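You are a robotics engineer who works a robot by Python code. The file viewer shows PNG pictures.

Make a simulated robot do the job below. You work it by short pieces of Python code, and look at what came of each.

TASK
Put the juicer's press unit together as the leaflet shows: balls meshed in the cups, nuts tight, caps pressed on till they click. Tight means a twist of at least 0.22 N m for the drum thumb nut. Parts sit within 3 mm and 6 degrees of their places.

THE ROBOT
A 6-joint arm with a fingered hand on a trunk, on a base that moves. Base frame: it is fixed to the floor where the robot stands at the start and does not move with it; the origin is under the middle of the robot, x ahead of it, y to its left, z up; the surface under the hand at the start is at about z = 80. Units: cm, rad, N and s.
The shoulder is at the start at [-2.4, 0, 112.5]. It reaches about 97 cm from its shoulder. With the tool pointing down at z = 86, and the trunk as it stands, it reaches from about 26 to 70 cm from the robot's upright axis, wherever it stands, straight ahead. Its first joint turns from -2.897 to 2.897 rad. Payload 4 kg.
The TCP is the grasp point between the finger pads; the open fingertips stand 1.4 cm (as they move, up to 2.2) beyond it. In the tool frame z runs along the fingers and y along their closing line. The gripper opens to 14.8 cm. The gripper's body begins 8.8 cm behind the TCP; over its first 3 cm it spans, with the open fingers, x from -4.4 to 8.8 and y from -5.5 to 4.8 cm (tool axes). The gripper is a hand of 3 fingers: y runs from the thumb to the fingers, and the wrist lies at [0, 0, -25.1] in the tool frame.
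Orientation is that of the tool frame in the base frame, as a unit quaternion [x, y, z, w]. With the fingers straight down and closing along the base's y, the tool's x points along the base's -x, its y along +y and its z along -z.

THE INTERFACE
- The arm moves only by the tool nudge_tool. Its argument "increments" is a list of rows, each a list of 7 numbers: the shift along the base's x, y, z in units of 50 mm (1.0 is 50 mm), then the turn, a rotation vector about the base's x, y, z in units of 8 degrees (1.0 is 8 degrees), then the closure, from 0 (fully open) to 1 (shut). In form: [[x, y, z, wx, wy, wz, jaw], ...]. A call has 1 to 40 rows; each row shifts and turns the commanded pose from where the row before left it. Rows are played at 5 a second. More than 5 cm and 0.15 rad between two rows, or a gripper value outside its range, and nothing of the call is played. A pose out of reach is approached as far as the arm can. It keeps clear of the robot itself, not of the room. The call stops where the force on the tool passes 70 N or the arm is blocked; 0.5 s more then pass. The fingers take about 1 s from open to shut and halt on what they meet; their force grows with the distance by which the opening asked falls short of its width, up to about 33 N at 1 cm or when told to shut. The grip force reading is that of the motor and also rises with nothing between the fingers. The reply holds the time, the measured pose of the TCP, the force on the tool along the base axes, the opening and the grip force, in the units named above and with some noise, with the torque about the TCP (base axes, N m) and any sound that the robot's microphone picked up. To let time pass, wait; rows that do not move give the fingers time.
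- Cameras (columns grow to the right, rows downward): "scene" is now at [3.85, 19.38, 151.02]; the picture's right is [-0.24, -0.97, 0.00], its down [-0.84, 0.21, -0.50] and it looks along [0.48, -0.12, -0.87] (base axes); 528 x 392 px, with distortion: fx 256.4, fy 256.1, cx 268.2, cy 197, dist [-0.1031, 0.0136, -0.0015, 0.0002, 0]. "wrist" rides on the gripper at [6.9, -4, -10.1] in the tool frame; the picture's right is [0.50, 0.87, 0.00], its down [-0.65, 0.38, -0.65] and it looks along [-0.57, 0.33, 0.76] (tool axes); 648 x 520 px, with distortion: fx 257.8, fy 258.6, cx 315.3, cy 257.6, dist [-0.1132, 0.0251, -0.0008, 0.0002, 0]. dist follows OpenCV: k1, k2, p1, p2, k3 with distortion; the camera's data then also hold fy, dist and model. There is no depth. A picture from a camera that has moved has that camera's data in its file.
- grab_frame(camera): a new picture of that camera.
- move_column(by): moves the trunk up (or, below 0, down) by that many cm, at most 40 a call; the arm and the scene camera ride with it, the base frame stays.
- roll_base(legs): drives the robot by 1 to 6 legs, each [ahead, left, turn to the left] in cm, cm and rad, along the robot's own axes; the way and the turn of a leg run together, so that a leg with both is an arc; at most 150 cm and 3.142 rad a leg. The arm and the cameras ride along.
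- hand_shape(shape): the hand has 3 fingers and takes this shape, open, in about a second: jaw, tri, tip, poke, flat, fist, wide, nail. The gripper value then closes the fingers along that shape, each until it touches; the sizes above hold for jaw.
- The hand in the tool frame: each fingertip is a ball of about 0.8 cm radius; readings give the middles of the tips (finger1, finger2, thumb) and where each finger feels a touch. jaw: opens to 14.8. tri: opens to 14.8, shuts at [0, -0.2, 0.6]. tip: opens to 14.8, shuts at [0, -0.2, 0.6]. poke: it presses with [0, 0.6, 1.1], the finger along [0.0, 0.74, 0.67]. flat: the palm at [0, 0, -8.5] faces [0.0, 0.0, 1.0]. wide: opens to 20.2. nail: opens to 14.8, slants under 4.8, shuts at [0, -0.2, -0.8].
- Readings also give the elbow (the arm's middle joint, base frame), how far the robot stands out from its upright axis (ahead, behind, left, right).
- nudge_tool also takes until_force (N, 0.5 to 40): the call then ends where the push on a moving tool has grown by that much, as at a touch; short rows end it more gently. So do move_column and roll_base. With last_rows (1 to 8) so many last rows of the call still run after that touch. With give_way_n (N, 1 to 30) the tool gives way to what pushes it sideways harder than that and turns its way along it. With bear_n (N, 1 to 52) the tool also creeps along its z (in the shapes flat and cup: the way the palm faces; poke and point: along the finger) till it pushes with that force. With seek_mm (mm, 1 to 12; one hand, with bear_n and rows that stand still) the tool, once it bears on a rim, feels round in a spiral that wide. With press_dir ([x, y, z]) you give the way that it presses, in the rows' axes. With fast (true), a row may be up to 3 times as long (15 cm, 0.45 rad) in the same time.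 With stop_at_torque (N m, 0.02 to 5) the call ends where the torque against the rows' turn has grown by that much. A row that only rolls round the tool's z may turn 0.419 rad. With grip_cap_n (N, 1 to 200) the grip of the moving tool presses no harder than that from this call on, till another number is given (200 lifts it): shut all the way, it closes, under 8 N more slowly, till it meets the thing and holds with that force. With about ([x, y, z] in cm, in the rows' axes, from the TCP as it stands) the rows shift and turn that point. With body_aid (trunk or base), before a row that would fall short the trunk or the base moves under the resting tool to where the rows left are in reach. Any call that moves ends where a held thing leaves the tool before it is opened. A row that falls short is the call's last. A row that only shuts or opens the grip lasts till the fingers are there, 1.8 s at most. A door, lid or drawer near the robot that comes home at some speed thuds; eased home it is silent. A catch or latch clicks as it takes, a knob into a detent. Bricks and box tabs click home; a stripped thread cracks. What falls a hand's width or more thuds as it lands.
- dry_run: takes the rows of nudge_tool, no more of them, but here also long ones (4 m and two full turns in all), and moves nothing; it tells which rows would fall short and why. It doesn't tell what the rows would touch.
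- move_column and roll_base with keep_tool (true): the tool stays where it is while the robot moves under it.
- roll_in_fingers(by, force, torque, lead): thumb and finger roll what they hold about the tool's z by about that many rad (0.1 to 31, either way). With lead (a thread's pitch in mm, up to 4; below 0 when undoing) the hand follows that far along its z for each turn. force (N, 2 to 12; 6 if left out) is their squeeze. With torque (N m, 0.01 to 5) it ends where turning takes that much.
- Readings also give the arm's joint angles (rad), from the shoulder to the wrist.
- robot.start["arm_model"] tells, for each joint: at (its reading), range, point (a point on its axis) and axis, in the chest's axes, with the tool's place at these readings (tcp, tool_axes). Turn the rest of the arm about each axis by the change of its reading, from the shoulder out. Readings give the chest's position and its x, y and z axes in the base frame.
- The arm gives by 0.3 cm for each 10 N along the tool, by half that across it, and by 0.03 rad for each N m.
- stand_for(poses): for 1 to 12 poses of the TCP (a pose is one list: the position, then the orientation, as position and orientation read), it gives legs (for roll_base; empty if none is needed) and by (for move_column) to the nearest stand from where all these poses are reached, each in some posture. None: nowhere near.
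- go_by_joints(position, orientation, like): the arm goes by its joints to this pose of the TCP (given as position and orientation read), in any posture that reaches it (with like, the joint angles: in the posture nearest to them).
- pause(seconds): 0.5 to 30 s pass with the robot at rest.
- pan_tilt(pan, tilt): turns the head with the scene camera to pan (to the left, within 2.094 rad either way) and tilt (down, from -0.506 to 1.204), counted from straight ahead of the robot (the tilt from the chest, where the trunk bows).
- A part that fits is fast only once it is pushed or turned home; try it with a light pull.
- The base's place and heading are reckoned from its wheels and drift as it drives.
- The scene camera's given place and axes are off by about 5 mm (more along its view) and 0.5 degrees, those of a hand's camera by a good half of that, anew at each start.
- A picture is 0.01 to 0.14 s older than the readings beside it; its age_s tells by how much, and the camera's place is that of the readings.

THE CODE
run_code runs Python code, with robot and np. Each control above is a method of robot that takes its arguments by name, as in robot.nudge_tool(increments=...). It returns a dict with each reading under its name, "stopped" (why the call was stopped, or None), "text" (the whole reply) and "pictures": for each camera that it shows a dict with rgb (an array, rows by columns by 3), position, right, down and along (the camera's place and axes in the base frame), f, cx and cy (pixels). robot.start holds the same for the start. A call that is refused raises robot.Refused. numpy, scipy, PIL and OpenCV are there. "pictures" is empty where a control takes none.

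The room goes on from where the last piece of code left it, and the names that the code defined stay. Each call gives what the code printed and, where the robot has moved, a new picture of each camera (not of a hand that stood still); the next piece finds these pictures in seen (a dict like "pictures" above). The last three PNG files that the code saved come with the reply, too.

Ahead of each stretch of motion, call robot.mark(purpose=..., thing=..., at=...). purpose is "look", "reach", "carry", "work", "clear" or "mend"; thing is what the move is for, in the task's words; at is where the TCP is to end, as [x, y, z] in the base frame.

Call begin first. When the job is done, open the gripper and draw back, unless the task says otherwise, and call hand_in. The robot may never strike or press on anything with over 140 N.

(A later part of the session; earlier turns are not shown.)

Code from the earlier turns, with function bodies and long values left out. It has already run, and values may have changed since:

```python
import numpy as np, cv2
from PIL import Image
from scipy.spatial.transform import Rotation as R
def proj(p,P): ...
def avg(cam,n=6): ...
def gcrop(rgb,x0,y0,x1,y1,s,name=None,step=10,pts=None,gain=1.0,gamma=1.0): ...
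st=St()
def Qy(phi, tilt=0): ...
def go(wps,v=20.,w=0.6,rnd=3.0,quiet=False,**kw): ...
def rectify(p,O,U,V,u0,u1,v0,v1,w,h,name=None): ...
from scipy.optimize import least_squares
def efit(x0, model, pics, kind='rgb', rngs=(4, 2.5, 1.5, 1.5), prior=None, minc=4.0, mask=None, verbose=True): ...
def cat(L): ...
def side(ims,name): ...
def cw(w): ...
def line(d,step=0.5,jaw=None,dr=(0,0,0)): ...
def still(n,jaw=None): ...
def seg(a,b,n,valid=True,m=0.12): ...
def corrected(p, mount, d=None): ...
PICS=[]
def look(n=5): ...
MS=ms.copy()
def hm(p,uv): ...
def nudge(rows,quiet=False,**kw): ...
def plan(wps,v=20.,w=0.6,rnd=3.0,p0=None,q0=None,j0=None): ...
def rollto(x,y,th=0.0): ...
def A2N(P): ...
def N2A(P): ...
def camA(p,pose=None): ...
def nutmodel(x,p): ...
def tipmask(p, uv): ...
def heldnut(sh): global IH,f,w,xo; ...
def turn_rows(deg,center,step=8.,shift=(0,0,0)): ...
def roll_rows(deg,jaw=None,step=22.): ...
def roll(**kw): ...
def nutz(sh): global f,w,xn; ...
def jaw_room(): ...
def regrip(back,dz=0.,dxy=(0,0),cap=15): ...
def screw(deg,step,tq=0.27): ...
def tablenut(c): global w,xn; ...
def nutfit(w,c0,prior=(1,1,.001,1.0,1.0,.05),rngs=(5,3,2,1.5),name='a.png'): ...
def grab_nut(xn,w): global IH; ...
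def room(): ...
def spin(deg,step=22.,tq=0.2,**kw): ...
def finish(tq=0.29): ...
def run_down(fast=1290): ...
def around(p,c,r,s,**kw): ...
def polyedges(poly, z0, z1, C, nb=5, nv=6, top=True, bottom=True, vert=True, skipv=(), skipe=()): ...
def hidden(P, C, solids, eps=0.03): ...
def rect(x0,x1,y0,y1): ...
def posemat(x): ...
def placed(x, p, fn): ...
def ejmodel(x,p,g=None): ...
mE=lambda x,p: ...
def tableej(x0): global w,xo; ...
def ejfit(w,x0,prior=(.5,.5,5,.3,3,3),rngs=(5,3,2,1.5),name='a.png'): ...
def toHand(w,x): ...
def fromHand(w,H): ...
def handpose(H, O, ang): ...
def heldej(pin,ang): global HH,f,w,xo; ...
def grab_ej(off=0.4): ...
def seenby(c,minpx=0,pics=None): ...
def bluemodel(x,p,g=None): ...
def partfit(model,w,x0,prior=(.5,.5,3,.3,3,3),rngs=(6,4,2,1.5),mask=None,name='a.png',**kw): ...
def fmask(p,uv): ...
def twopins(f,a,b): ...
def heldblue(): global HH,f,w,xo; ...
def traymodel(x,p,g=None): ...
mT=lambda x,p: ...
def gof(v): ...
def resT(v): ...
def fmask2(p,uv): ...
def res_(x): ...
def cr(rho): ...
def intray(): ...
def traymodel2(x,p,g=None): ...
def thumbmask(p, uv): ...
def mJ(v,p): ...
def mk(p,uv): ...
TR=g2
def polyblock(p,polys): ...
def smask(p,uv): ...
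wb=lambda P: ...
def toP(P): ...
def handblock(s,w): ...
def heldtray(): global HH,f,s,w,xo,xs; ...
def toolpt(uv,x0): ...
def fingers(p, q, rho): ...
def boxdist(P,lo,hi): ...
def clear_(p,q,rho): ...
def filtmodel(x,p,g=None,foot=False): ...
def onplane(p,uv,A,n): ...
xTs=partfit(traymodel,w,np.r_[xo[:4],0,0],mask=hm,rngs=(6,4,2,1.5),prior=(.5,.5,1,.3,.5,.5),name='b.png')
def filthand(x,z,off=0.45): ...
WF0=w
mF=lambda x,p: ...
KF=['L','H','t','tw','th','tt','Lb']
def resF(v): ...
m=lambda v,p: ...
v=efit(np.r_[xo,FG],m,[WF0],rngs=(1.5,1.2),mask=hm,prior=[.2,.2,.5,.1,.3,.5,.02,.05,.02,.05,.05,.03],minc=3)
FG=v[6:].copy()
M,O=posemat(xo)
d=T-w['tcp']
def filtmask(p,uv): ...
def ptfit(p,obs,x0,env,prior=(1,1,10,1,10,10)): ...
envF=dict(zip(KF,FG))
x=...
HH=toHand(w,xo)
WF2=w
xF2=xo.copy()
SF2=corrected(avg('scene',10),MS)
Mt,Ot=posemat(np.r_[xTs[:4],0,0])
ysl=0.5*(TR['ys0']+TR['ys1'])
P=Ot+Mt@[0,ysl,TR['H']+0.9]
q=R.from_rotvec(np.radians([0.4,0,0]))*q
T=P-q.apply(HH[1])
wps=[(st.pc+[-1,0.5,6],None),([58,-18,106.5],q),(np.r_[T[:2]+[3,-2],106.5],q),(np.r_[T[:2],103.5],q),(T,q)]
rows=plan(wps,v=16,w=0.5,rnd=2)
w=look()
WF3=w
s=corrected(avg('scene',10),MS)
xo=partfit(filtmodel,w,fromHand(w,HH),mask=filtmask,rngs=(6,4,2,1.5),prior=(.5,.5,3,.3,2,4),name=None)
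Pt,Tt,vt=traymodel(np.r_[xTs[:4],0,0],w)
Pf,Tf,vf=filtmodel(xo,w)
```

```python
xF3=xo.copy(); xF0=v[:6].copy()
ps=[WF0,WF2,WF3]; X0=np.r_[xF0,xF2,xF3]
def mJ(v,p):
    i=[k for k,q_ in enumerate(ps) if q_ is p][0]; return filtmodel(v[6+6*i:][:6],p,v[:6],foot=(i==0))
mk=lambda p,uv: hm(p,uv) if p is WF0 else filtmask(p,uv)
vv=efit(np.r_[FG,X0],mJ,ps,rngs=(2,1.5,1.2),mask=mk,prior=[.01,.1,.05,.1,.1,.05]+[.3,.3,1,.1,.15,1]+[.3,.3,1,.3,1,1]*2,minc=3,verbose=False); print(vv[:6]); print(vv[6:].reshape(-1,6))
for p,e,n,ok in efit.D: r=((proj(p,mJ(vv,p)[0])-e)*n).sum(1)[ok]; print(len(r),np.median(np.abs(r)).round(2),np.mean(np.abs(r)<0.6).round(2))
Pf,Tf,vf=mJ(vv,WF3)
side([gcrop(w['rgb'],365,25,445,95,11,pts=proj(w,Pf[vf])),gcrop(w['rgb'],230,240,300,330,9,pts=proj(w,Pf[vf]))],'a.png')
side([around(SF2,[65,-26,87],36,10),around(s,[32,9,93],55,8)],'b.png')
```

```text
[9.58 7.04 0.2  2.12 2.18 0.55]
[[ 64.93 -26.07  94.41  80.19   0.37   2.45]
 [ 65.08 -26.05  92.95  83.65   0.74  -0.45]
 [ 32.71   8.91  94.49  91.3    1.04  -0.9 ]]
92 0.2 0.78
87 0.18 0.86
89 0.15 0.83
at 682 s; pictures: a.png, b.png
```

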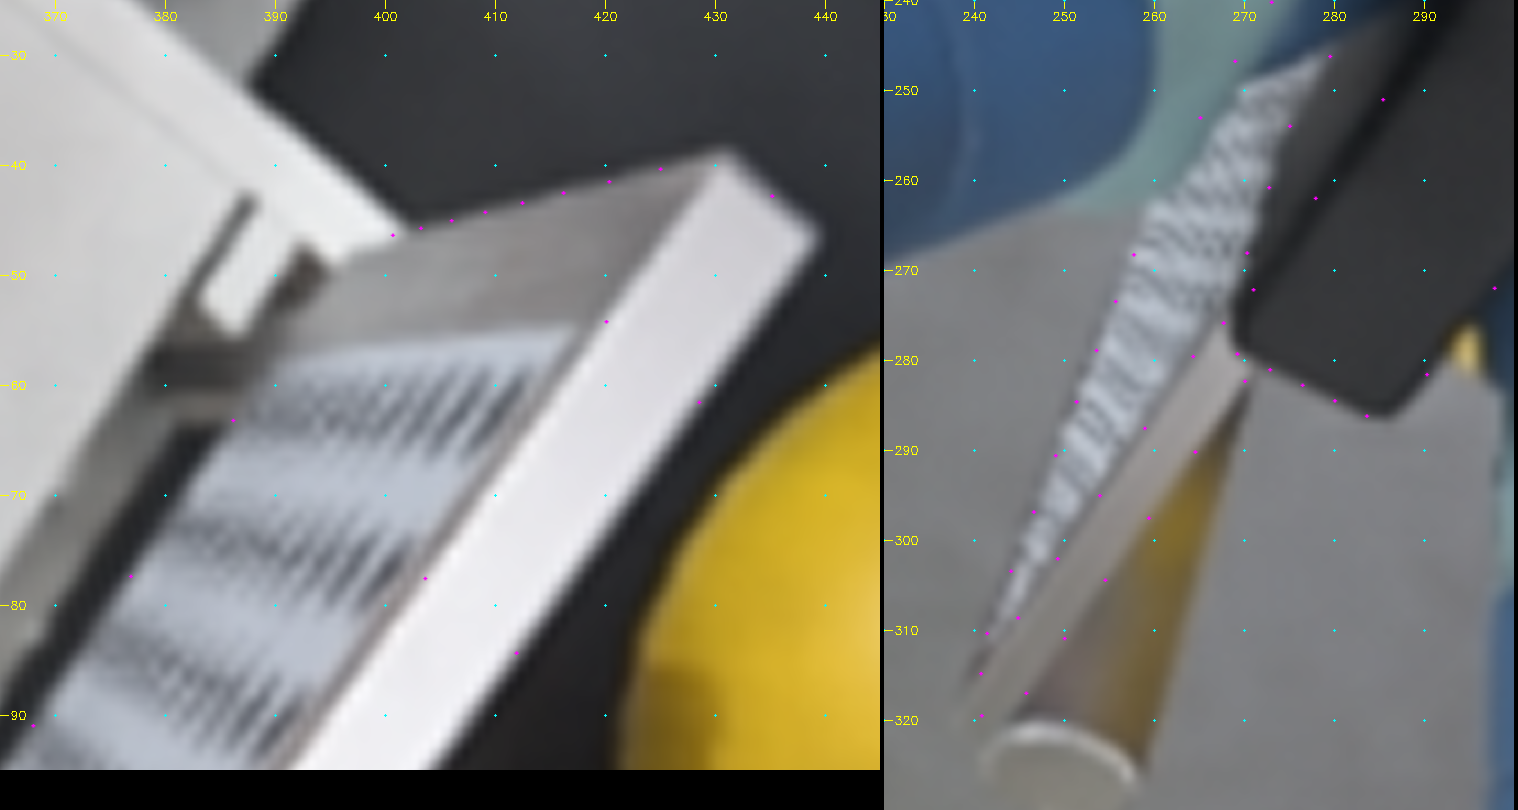

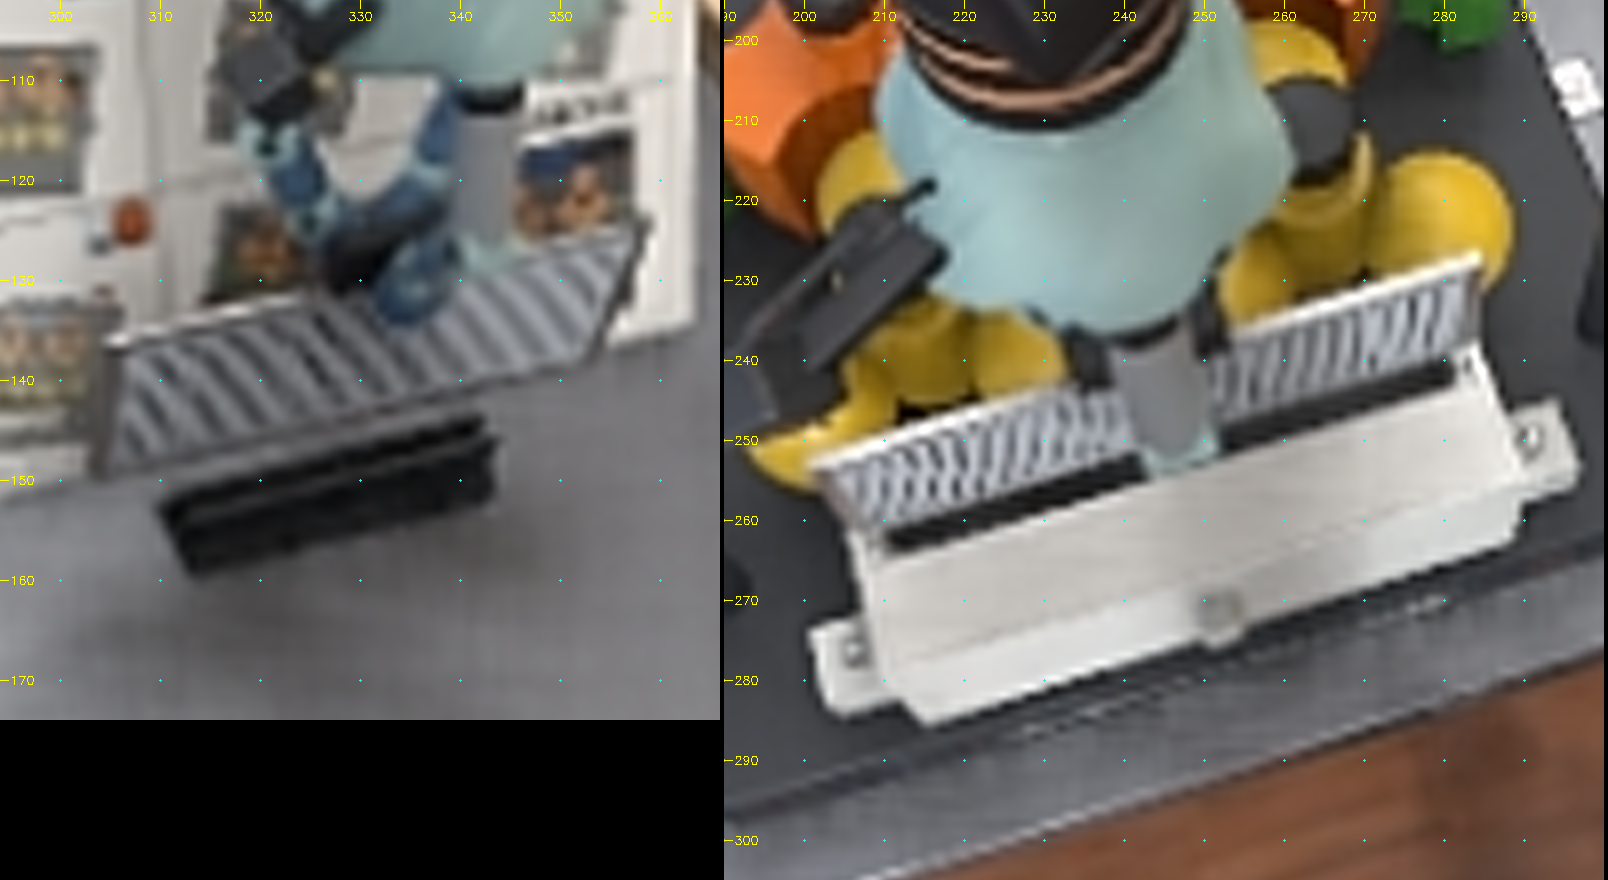

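```python
FG=vv[:6].copy(); xo=vv[-6:].copy(); HH=toHand(w,xo); xTw=np.r_[xTs[:4],0,0]
def heldfilt(new=True):
    global w,xo,HH,xTw
    if new: w=look()
    xo=efit(fromHand(w,HH),filtmodel,[w],mask=filtmask,rngs=(3,2,1.5,1.2),prior=(.5,.5,3,.3,2,4),minc=3); HH=toHand(w,xo); M,O=posemat(xo)
    sil=np.array([[a*9.62,b*0.22,c] for a in (1,-1) for b in (1,-1) for c in (0,7.05)])@M.T+O
    def mt(x,p):
        P,T,v=traymodel(x,p); Pl=(P-O)@M; return P,T,v&~hidden(Pl,(p['position']-O)@M,[(rect(-9.7,9.7,-0.3,0.27),-0.25,7.1)],0)
    xTw=efit(np.r_[xTw[:4],0,0],mt,[w],mask=filtmask,rngs=(4,2,1.5,1.2),prior=(.3,.3,.5,.15,.15,.15),minc=3); Mt,Ot=posemat(xTw)
    E=[((M@[a*FG[0],0,0]+O-Ot)@Mt)-[a*FG[0],ysl,TR['H']] for a in (1,-1)]
    rel=(R.from_matrix(Mt).inv()*R.from_matrix(M)).as_rotvec()*180/np.pi
    print('near corner (along, across, up)',E[0].round(3),'far',E[1].round(3),'roll,pitch,yaw',rel)
    Pt,Tt,vt=mt(xTw,w); Pf,Tf,vf=filtmodel(xo,w); pts=np.r_[proj(w,Pt[vt]),proj(w,Pf[vf])]
    side([gcrop(w['rgb'],345,5,445,105,8,pts=pts),gcrop(w['rgb'],220,100,380,330,3.5,pts=pts)],'a.png')
    return np.array(E),rel
E,rel=heldfilt(False)
```

```text
fit [32.714, 8.91, 94.488, 91.299, 1.042, -0.896] n 89 med|r| 0.16 inl 0.83
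fit [30.822, 8.775, 93.807, 83.399, 0.018, -0.052] n 85 med|r| 0.07 inl 0.93
near corner (along, across, up) [ 0.01 -0.04  1.17] far [ 0.01 -0.27  0.85] roll,pitch,yaw [-0.92 -0.96  0.68]
at 682 s; pictures: a.png
```

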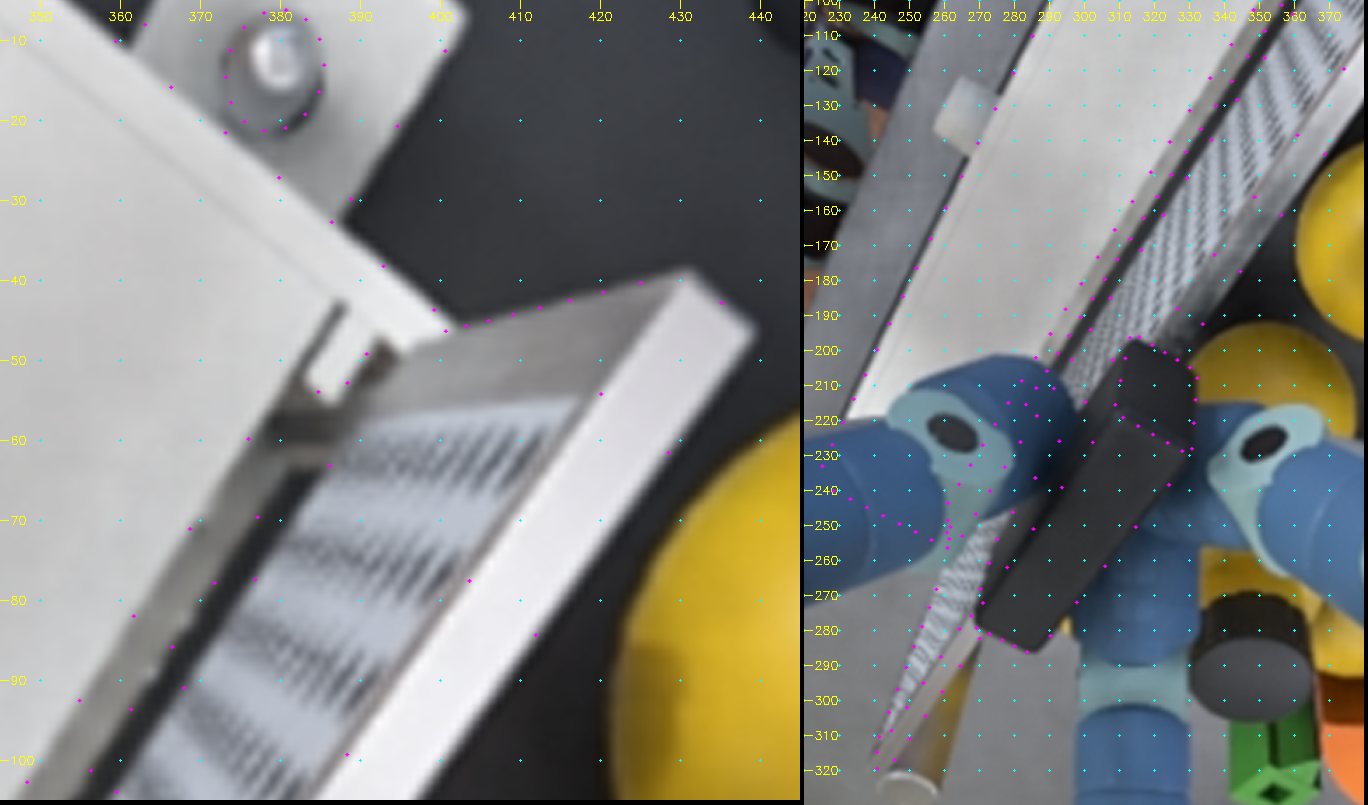

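```python
def fixfilt(E,rel,down,k=0.9,kr=(0.85,0.85,0.9),step=0.3):
    Mt,Ot=posemat(xTw); om=Mt@(-rel*np.array(kr)); c=E.mean(0); t=Mt@[-k*c[0],-k*c[1],-down]
    r_=np.r_[xo[:2],xo[3]]-w['tcp']; d=t-np.cross(np.radians(om),r_); return line(d,step,dr=om)
nudge(fixfilt(E,rel,0.62)); E,rel=heldfilt()
```

```text
t 682.8 p [33.42, 9.3, 98.91] phi -55.1 zax [-5.05 -1.27] F [0.2, -0.3, -1.0] T [-0.01, -0.01, 0.0] w 1.42 gf 13.2
   | touch: [[0.26, 0.19, 0.41], -, [0.0, -1.19, 0.52]]
   | stops so far: 1
   err [ 0.07 -0.09 -0.01]
fit [32.729, 9.006, 94.488, 90.625, 0.132, -0.029] n 89 med|r| 0.19 inl 0.84
fit [30.918, 8.713, 93.841, 83.178, 0.182, -0.05] n 71 med|r| 0.14 inl 0.94
near corner (along, across, up) [0.19 0.03 0.55] far [ 0.19 -0.19  0.57] roll,pitch,yaw [0.02 0.05 0.65]
at 683 s; pictures: scene, wrist, a.png
```

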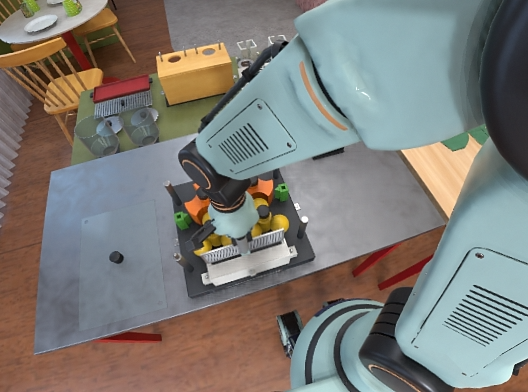

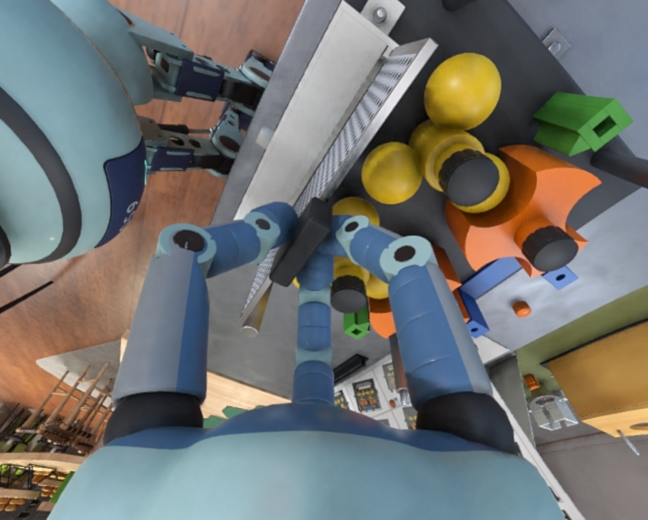

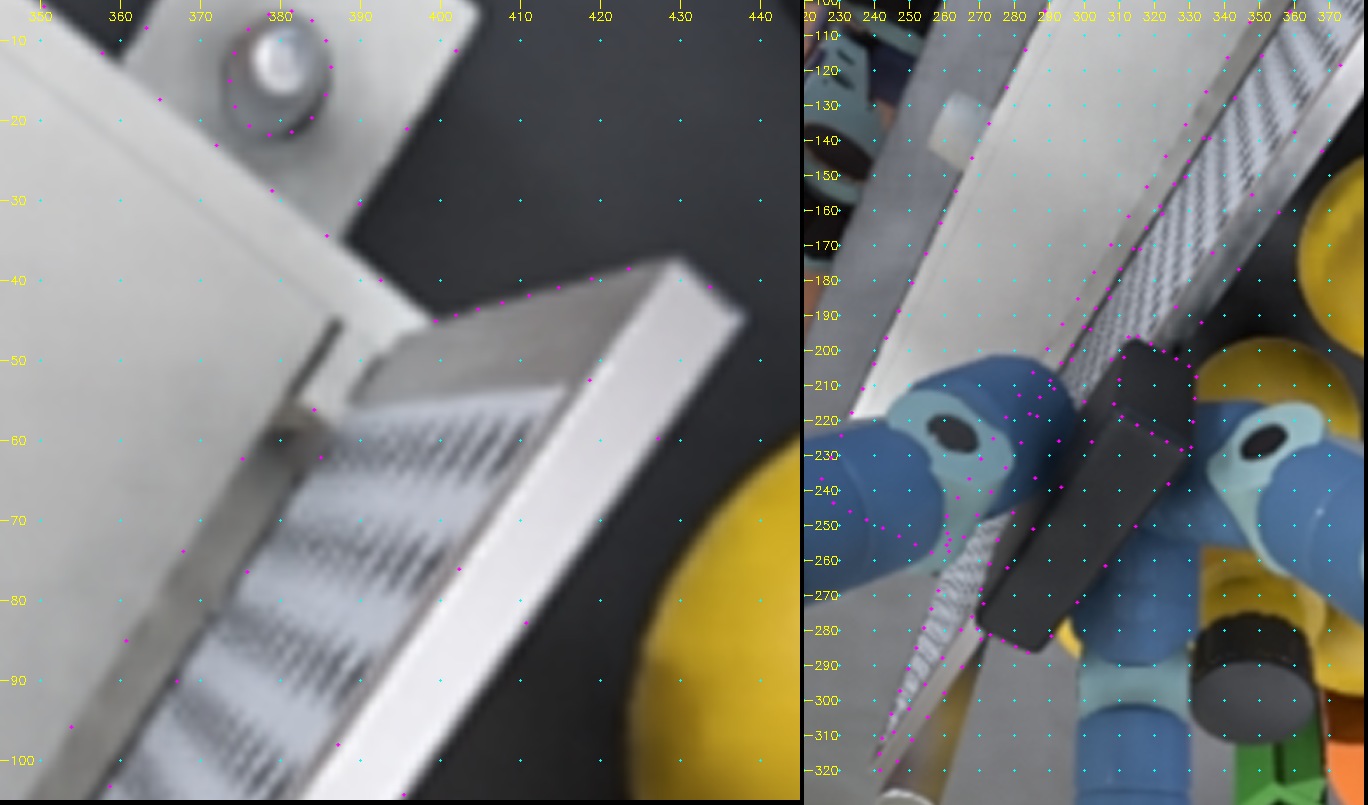

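```python
nudge(fixfilt(E,rel,0.25,k=0.85,kr=(0,0,1.1))); E,rel=heldfilt()
```

```text
t 683.6 p [33.32, 9.17, 98.63] phi -55.7 zax [-4.98 -1.16] F [0.2, 0.6, -1.7] T [0.03, 0.0, 0.02] w 1.42 gf 12.9
   | touch: [[0.17, 0.24, 0.4], -, [0.05, -1.24, 0.54]]
   | stops so far: 1
   err [ 0.02 -0.04 -0.04]
fit [32.64, 8.873, 93.92, 90.351, 0.028, -0.119] n 90 med|r| 0.22 inl 0.71
fit [30.929, 8.789, 93.819, 83.18, -0.022, -0.352] n 57 med|r| 0.10 inl 0.89
near corner (along, across, up) [-0.04  0.01  0.28] far [-0.04 -0.02  0.26] roll,pitch,yaw [ 0.23 -0.07  0.1 ]
at 684 s; pictures: scene, wrist, a.png
```

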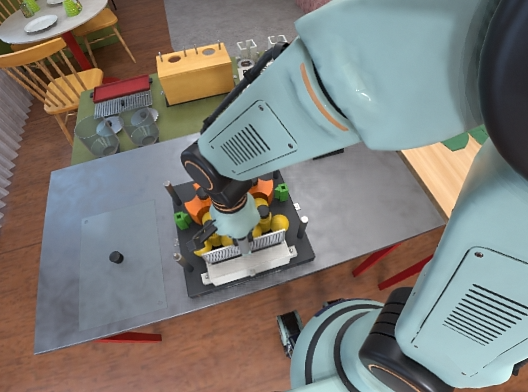

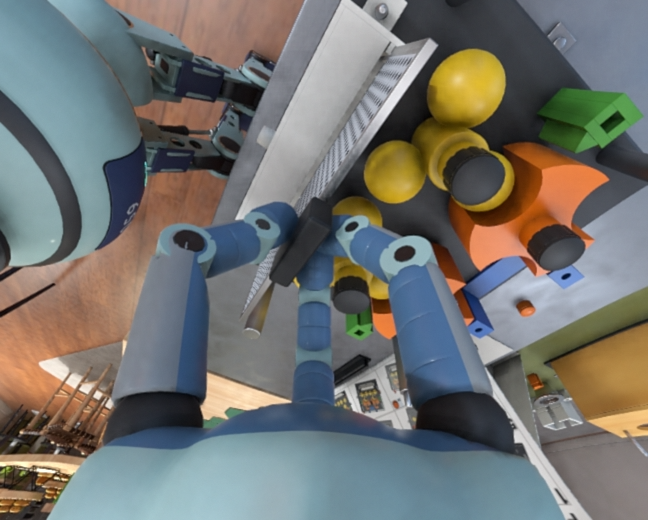

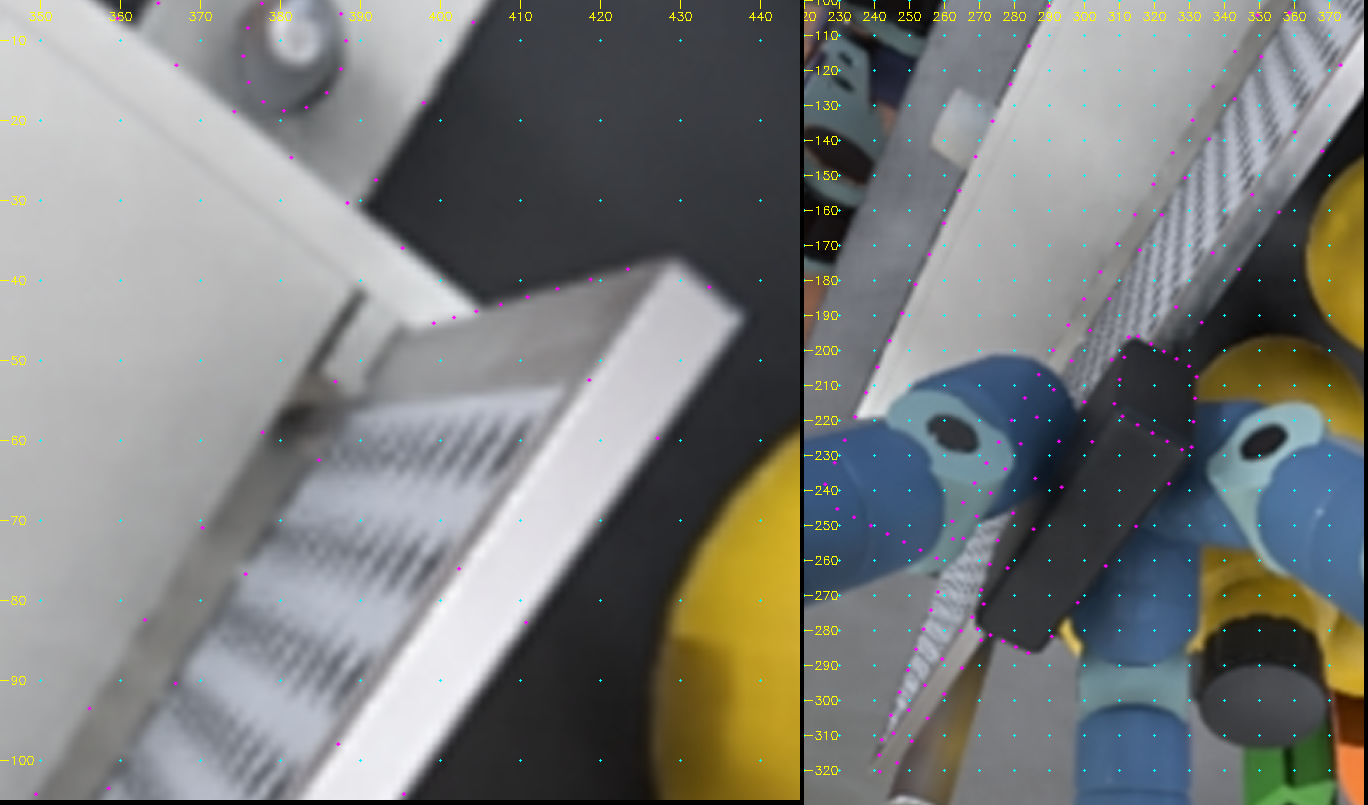

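```python
robot.mark(purpose='carry',thing='filter down its slots',at=(st.pc+[0,0,-6.9]).tolist())
nudge(line([0,0.02,-0.8],0.16),until_force=4); E,rel=heldfilt()
```

```text
t 685.2 p [33.19, 9.1, 98.32] phi -55.7 zax [-4.98 -1.16] F [0.2, 0.6, 0.4] T [-0.02, 0.0, -0.03] w 1.43 gf 12.4
   | touch: [[0.18, 0.22, 0.43], -, [0.01, -1.17, 0.5]]
   | stops so far: 1
   | stopped in row 5: the force on the tool changed by as much as was asked; the commanded pose now lies on the row's line, as far along as the tool got
   err [-0.11 -0.12 -0.  ]
fit [32.506, 8.907, 93.896, 90.051, 0.757, -0.036] n 85 med|r| 0.22 inl 0.75
fit [30.927, 8.804, 93.877, 83.21, 0.062, -0.305] n 56 med|r| 0.13 inl 0.88
near corner (along, across, up) [0.   0.14 0.07] far [ 0.    0.13 -0.17] roll,pitch,yaw [ 0.22 -0.71  0.02]
at 685 s; pictures: scene, wrist, a.png
```

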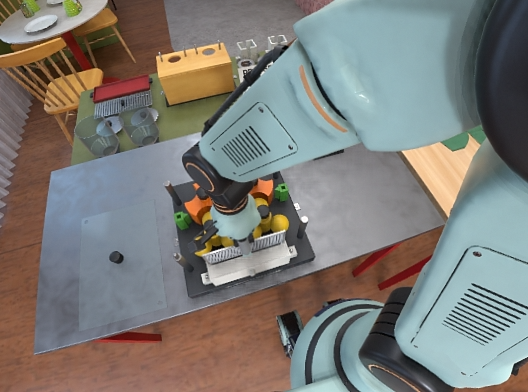

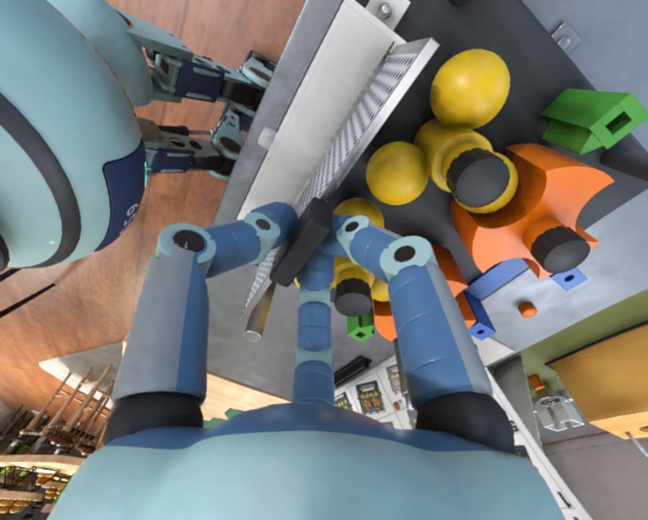

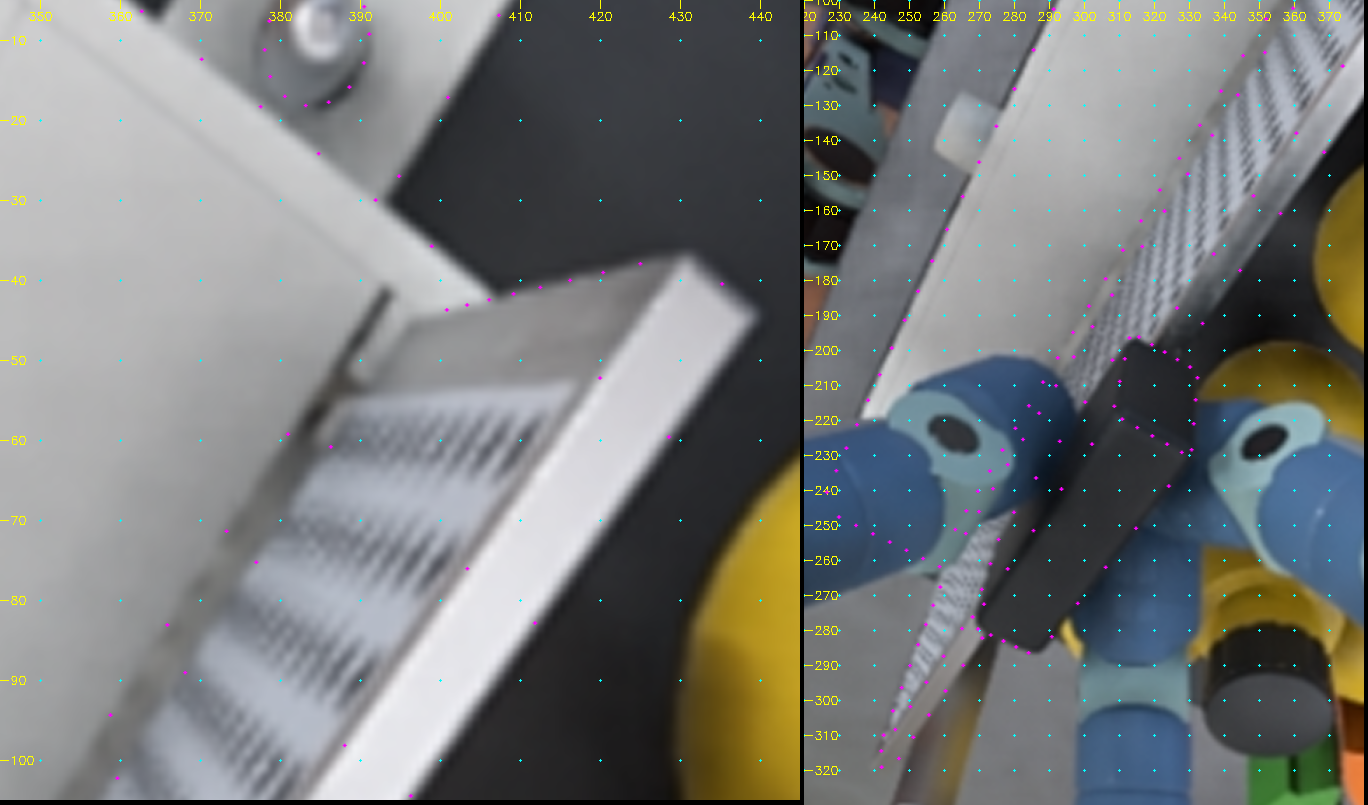

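```python
Mt,Ot=posemat(xTw)
nudge(line(Mt@[0,-0.125,0.08],0.3)+still(1)+line([0,0,-0.8],0.13),until_force=4); E,rel=heldfilt()
```

```text
t 686.8 p [33.38, 9.17, 98.34] phi -55.7 zax [-4.98 -1.16] F [0.7, -0.9, 1.4] T [0.01, 0.02, -0.02] w 1.43 gf 13.2
   | touch: [[0.23, 0.17, 0.37], -, [-0.04, -1.23, 0.52]]
   | stops so far: 1
   | stopped in row 6: the force on the tool changed by as much as was asked; the commanded pose now lies on the row's line, as far along as the tool got
   err [-0.05 -0.06  0.  ]
fit [32.618, 8.968, 94.153, 90.063, 0.764, 0.637] n 87 med|r| 0.25 inl 0.71
fit [31.016, 8.838, 93.824, 83.148, -0.03, -0.598] n 54 med|r| 0.14 inl 0.87
near corner (along, across, up) [0.01 0.13 0.16] far [ 0.02  0.02 -0.14] roll,pitch,yaw [ 1.18 -0.88  0.33]
at 687 s; pictures: scene, wrist, a.png
```

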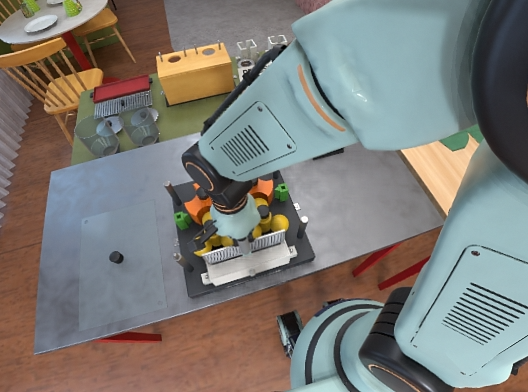

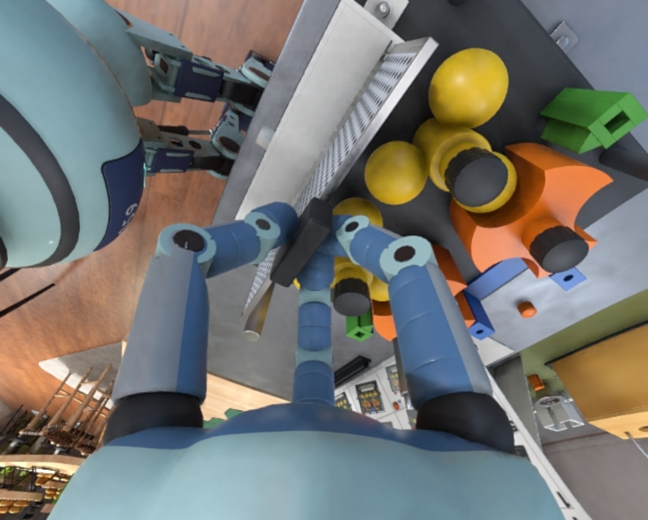

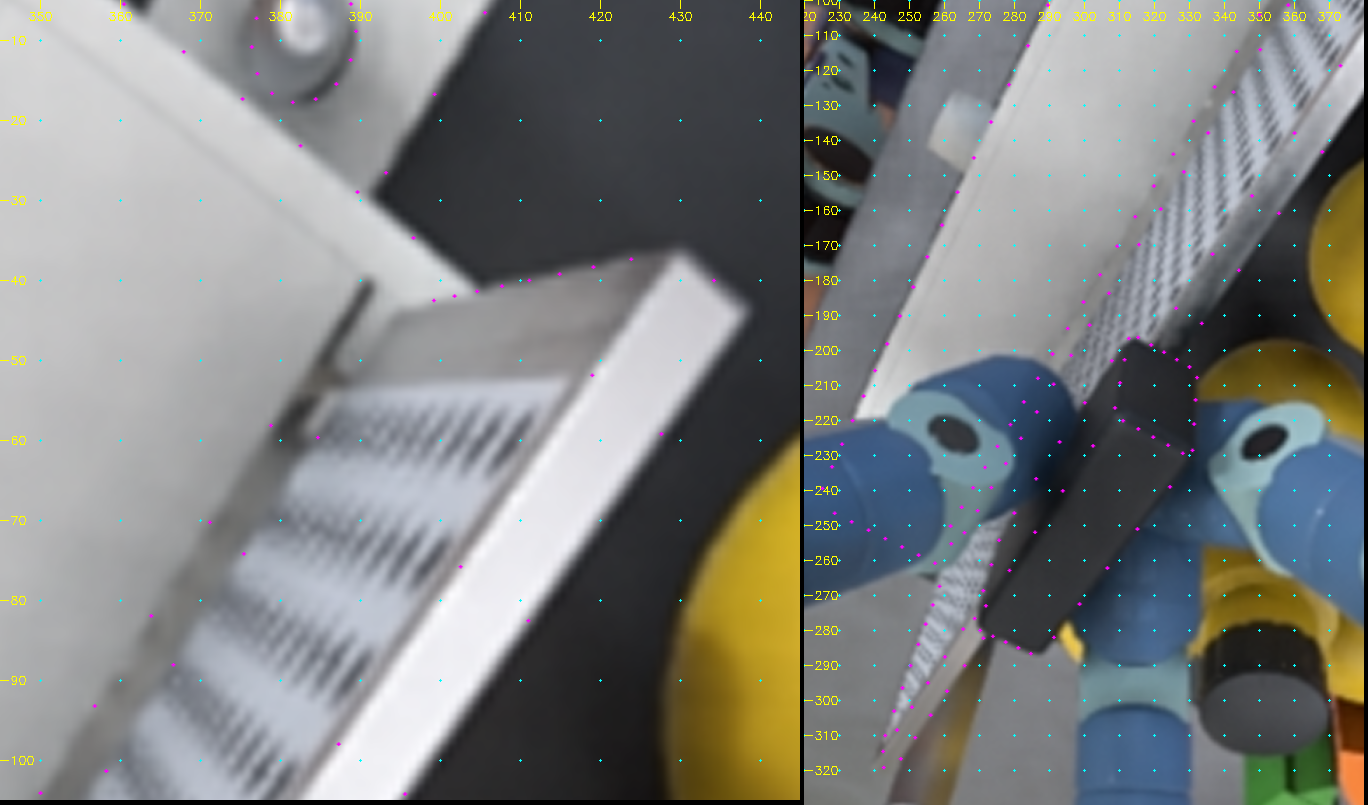

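```python
WR1,WR2=PICS[-2],PICS[-1]
def filtmodel2(x,p,g=None,foot=False):
    L_,H_,t_,tw,th,tt,Lb,tb=FG2 if g is None else g
    def fn(C):
        sy=1 if C[1]>0 else -1; S=[(rect(-L_+0.1,L_-0.1,-t_+0.08,t_-0.08),0,H_),(rect(-tw,tw,-tt,tt),H_,H_+th)]; L=[]
        for s in (1,-1):
            L+=[seg([s*(tw+0.3),y*t_,H_],[s*(L_-0.2),y*t_,H_],10,m=0.05) for y in (1,-1)]
            k=-sy if s*C[0]>L_ else sy
            L+=[seg([s*L_,-t_,H_],[s*L_,t_,H_],2,m=0.3),seg([s*Lb,k*tb,0],[s*L_,k*t_,H_],10,abs(C[1])>1,m=0.06),seg([s*(6.3 if foot else 0.2),sy*tb,0],[s*(L_-0.2),sy*tb,0],6 if foot else 20,abs(C[1])>1,m=0.03)]
        L.append(polyedges(rect(-tw,tw,-tt,tt),H_,H_+th,C,4,3))
        P,T,v=cat(L); return P,T,v&~hidden(P,C,S,0.02)
    return placed(x,p,fn)
FG2=np.r_[FG,9.53,0.2]
ps=[WF0,WR1,WR2,WF3,WF2]; X0=np.r_[64.93,-26.07,94.41,80.19,0,2.45, 32.506,8.907,93.9,90.05,0,0, 32.618,8.968,94.15,90.06,0,0.64, 32.71,8.91,94.49,91.3,0.3,-0.9, 65.08,-26.05,92.95,83.65,0,-0.45]
def mJ(v,p):
    i=[k for k,q_ in enumerate(ps) if q_ is p][0]; return filtmodel2(v[8+6*i:][:6],p,v[:8],foot=(i==0))
vv=efit(np.r_[FG2,X0],mJ,ps,rngs=(2.5,1.5,1.2),mask=mk,prior=[.03,.2,.05,.1,.1,.05,.2,.1]+[.3,.3,1,.1,.05,1]*3+[.3,.3,1,.3,1,1]*2,minc=3,verbose=False); print(vv[:8]); print(vv[8:].reshape(-1,6))
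for p,e,n,ok in efit.D: r=((proj(p,mJ(vv,p)[0])-e)*n).sum(1)[ok]; print(len(r),np.median(np.abs(r)).round(2),np.mean(np.abs(r)<0.6).round(2))
Pf,Tf,vf=mJ(vv,WR2)
side([gcrop(w['rgb'],365,25,445,95,11,pts=proj(w,Pf[vf])),gcrop(w['rgb'],230,240,300,330,9,pts=proj(w,Pf[vf]))],'a.png')
s=corrected(avg('scene',16),MS); side([gcrop(s['rgb'],195,245,225,275,22),gcrop(s['rgb'],268,222,298,252,22)],'b.png')
```

```text
[9.58 7.07 0.21 2.1  2.19 0.54 9.68 0.05]
[[ 64.86 -26.11  94.26  80.2   -0.04   2.87]
 [ 32.39   8.83  93.79  90.05   0.05   0.91]
 [ 32.49   8.89  94.05  90.06   0.03   1.64]
 [ 32.62   8.86  94.41  91.29   0.51  -0.16]
 [ 64.97 -26.12  92.89  83.65   0.08   0.47]]
90 0.23 0.73
76 0.17 0.71
77 0.14 0.77
77 0.13 0.79
81 0.15 0.79
at 687 s; pictures: a.png, b.png
```

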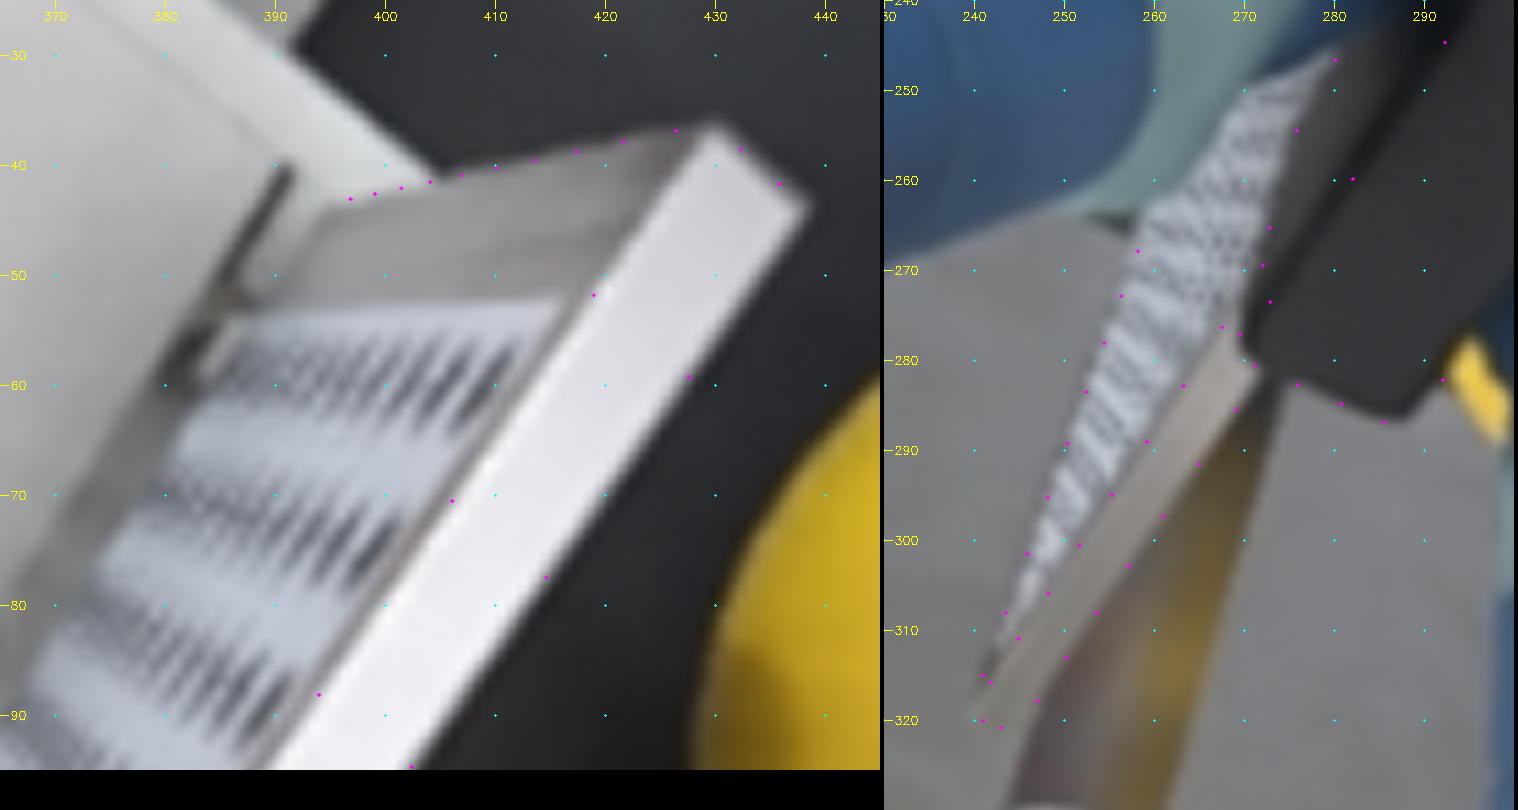

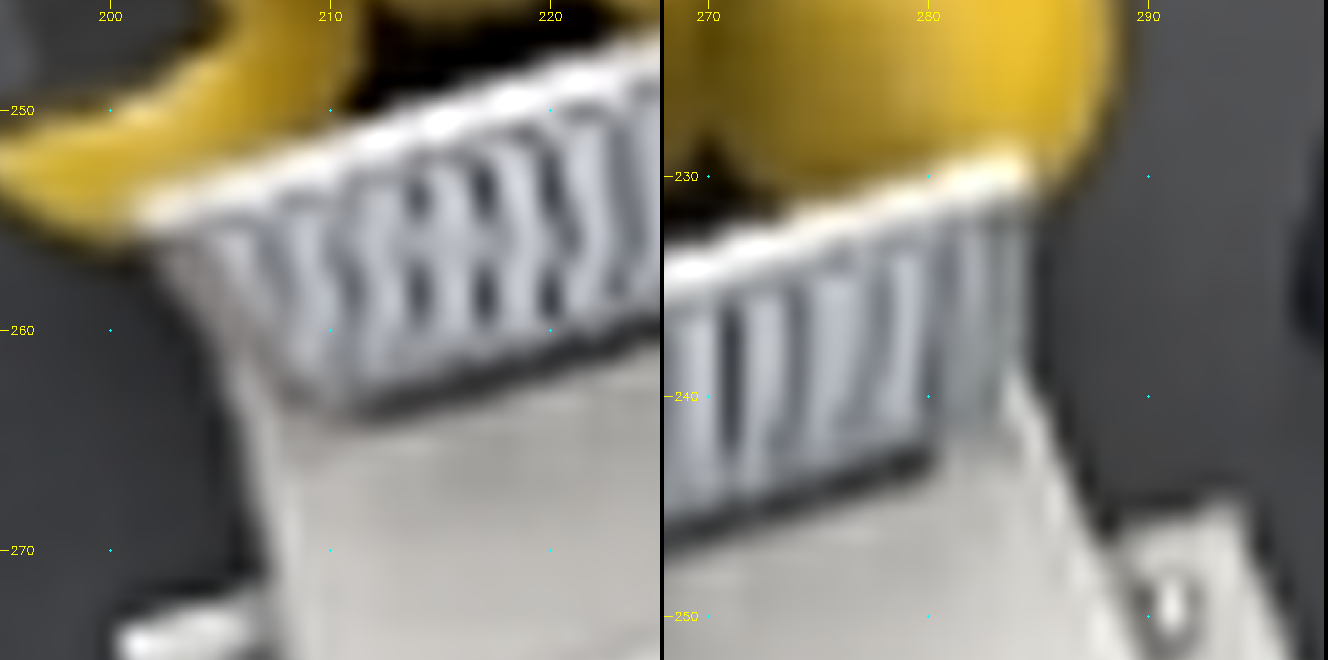

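```python
def topview(p,xt,x0,x1,y0=-2.6,y1=-0.6,sx=60,sy=200,dz=0,lo=40,hi=220):
    Mt,Ot=posemat(xt); O_=Ot+Mt@[0,0,TR['H']+dz]
    im=rectify(p,O_,Mt[:,0],Mt[:,1],x0,x1,y0,y1,int((x1-x0)*sx),int((y1-y0)*sy)); im=np.clip((im.astype(float)-lo)/(hi-lo)*255,0,255).astype(np.uint8).copy()
    for y in (TR['ys0'],TR['ys1'],TR['yr']):
        r=int((y1-y)*sy)
        for c in range(0,im.shape[1],30): cv2.line(im,(c,r),(c+5,r),(255,0,255),1)
    for x in (TR['Lh']-TR['t'],TR['Lh']-TR['t']-TR['rl']):
        c=int((x-x0)*sx)
        for r in range(0,im.shape[0],30): cv2.line(im,(c,r),(c,r+5),(255,0,255),1)
    return im
xTb=xTw.copy(); xTa=np.array([30.927,8.804,93.877,83.21,0.062,-0.305]); xTc=np.array([30.929,8.789,93.819,83.18,-0.022,-0.352])
Image.fromarray(np.vstack([topview(WR2,xTb,-4,10.4,sx=90),topview(WR1,xTa,-4,10.4,sx=90),topview(PICS[-3],xTc,-4,10.4,sx=90)])).save('a.png')
```

```text
at 687 s; pictures: a.png
```

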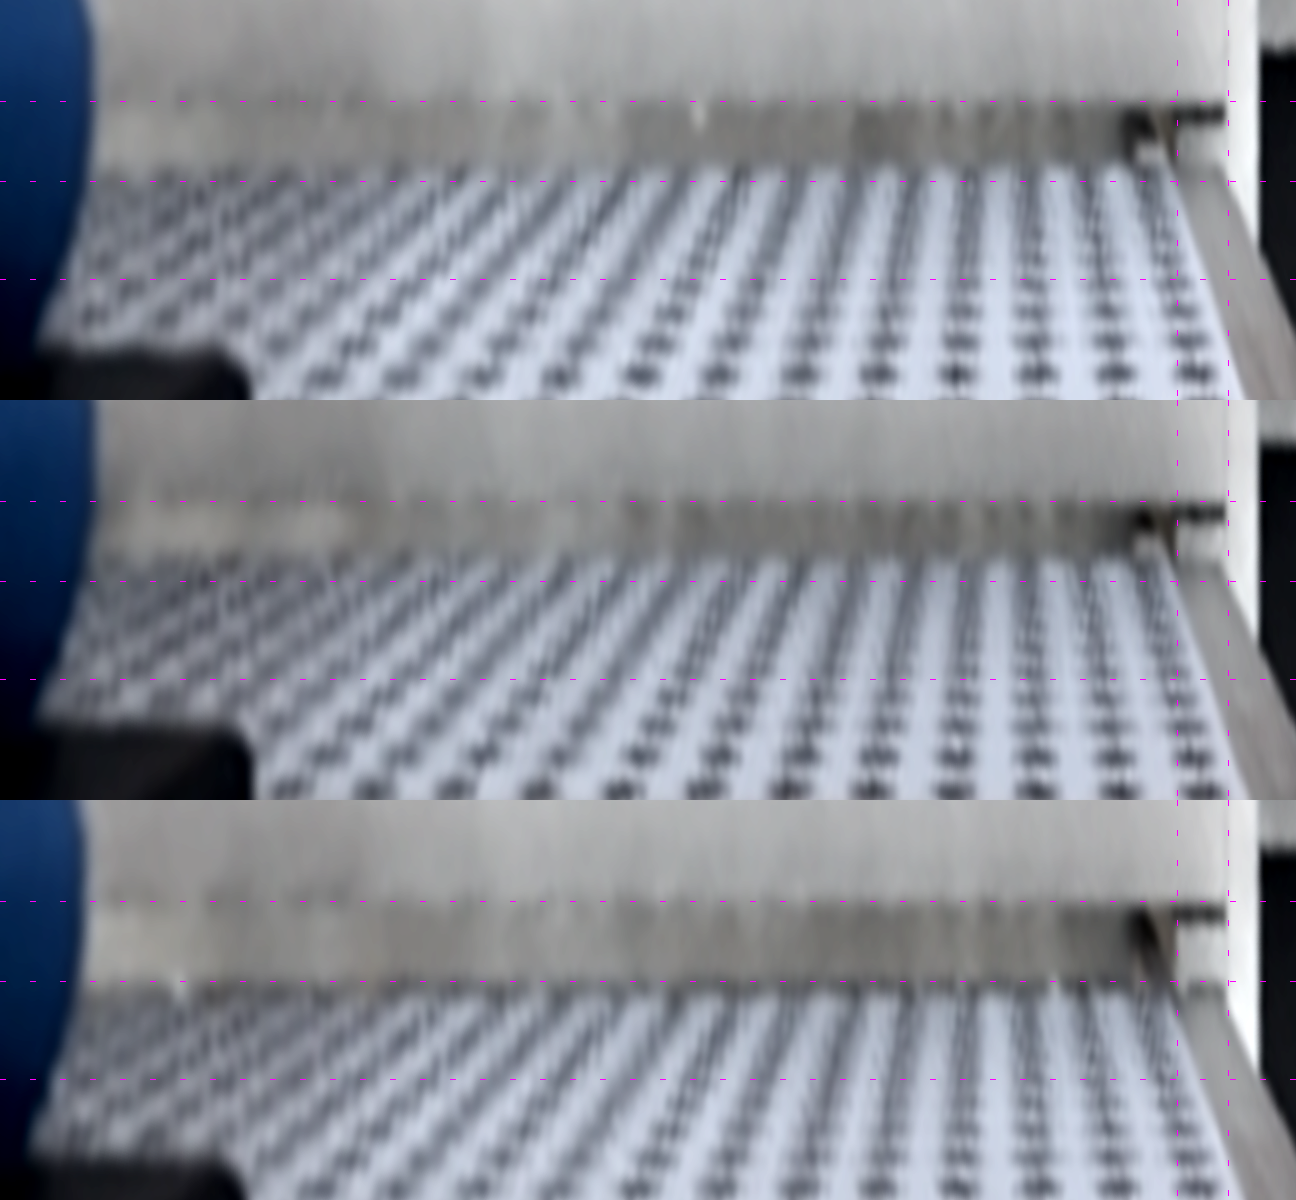

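```python
def edgeline(p,xt,up):
    Mt,Ot=posemat(xt); O_=Ot+Mt@[0,0,TR['H']+up]; xs_=np.linspace(-2.2,8.2,521); ys_=np.linspace(-1.0,-2.3,261)
    im=rectify(p,O_,Mt[:,0],Mt[:,1],-2.2,8.2,-2.3,-1.0,521,261).astype(float); B=im[...,2]-im[...,0]; X=[];Y=[]
    for k in range(0,520,65):
        pr=B[:,k:k+65].mean(1); g_=np.convolve(np.gradient(pr),np.hanning(25),'same'); g_[:15]=0; g_[-15:]=0; i=g_.argmax(); X.append(xs_[k+32]); Y.append(ys_[i])
    c=np.polyfit(X,Y,1); e=np.polyval(c,[9.4,-9.4])+0.02+1.555; print('edge',np.round(Y,2),'error near, far',e.round(3)); return e
edgeline(WR2,xTb,0); edgeline(WR1,xTa,0); edgeline(PICS[-3],xTc,0.3)
Mt,Ot=posemat(xTw)
nudge(line([0,0,0.5],0.25)+line(Mt@[0,-0.07,0],0.3)+line([0,0,-0.28],0.14)); E,rel=heldfilt(); e=edgeline(w,xTw,max(0,E[:,2].mean()))
Image.fromarray(topview(w,xTw,-4,10.4,sx=90,dz=max(0,E[:,2].mean()))).save('b.png')
```

```text
edge [-1.48 -1.46 -1.44 -1.46 -1.45 -1.44 -1.43 -1.43] error near, far [0.16 0.06]
edge [-1.38 -1.39 -1.4  -1.39 -1.4  -1.39 -1.4  -1.4 ] error near, far [0.18 0.19]
edge [-1.56 -1.56 -1.54 -1.54 -1.54 -1.54 -1.52 -1.52] error near, far [ 0.06 -0.01]
t 688.0 p [33.52, 9.1, 98.66] phi -55.7 zax [-4.98 -1.16] F [0.8, -0.2, -0.9] T [0.02, 0.01, 0.0] w 1.43 gf 12.5
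   | touch: [[0.23, 0.2, 0.4], -, [-0.01, -1.11, 0.53]]
   | stops so far: 1
   err [ 0.02 -0.13  0.1 ]
fit [32.789, 8.803, 94.216, 90.369, -0.008, 0.353] n 88 med|r| 0.21 inl 0.84
fit [30.935, 8.677, 93.733, 83.104, 0.199, -0.05] n 69 med|r| 0.15 inl 0.90
near corner (along, across, up) [ 0.03 -0.03  0.35] far [ 0.03 -0.19  0.41] roll,pitch,yaw [0.42 0.18 0.48]
edge [-1.6  -1.62 -1.59 -1.61 -1.59 -1.59 -1.58 -1.56] error near, far [ 0.01 -0.08]
at 688 s; pictures: scene, wrist, a.png, b.png
```

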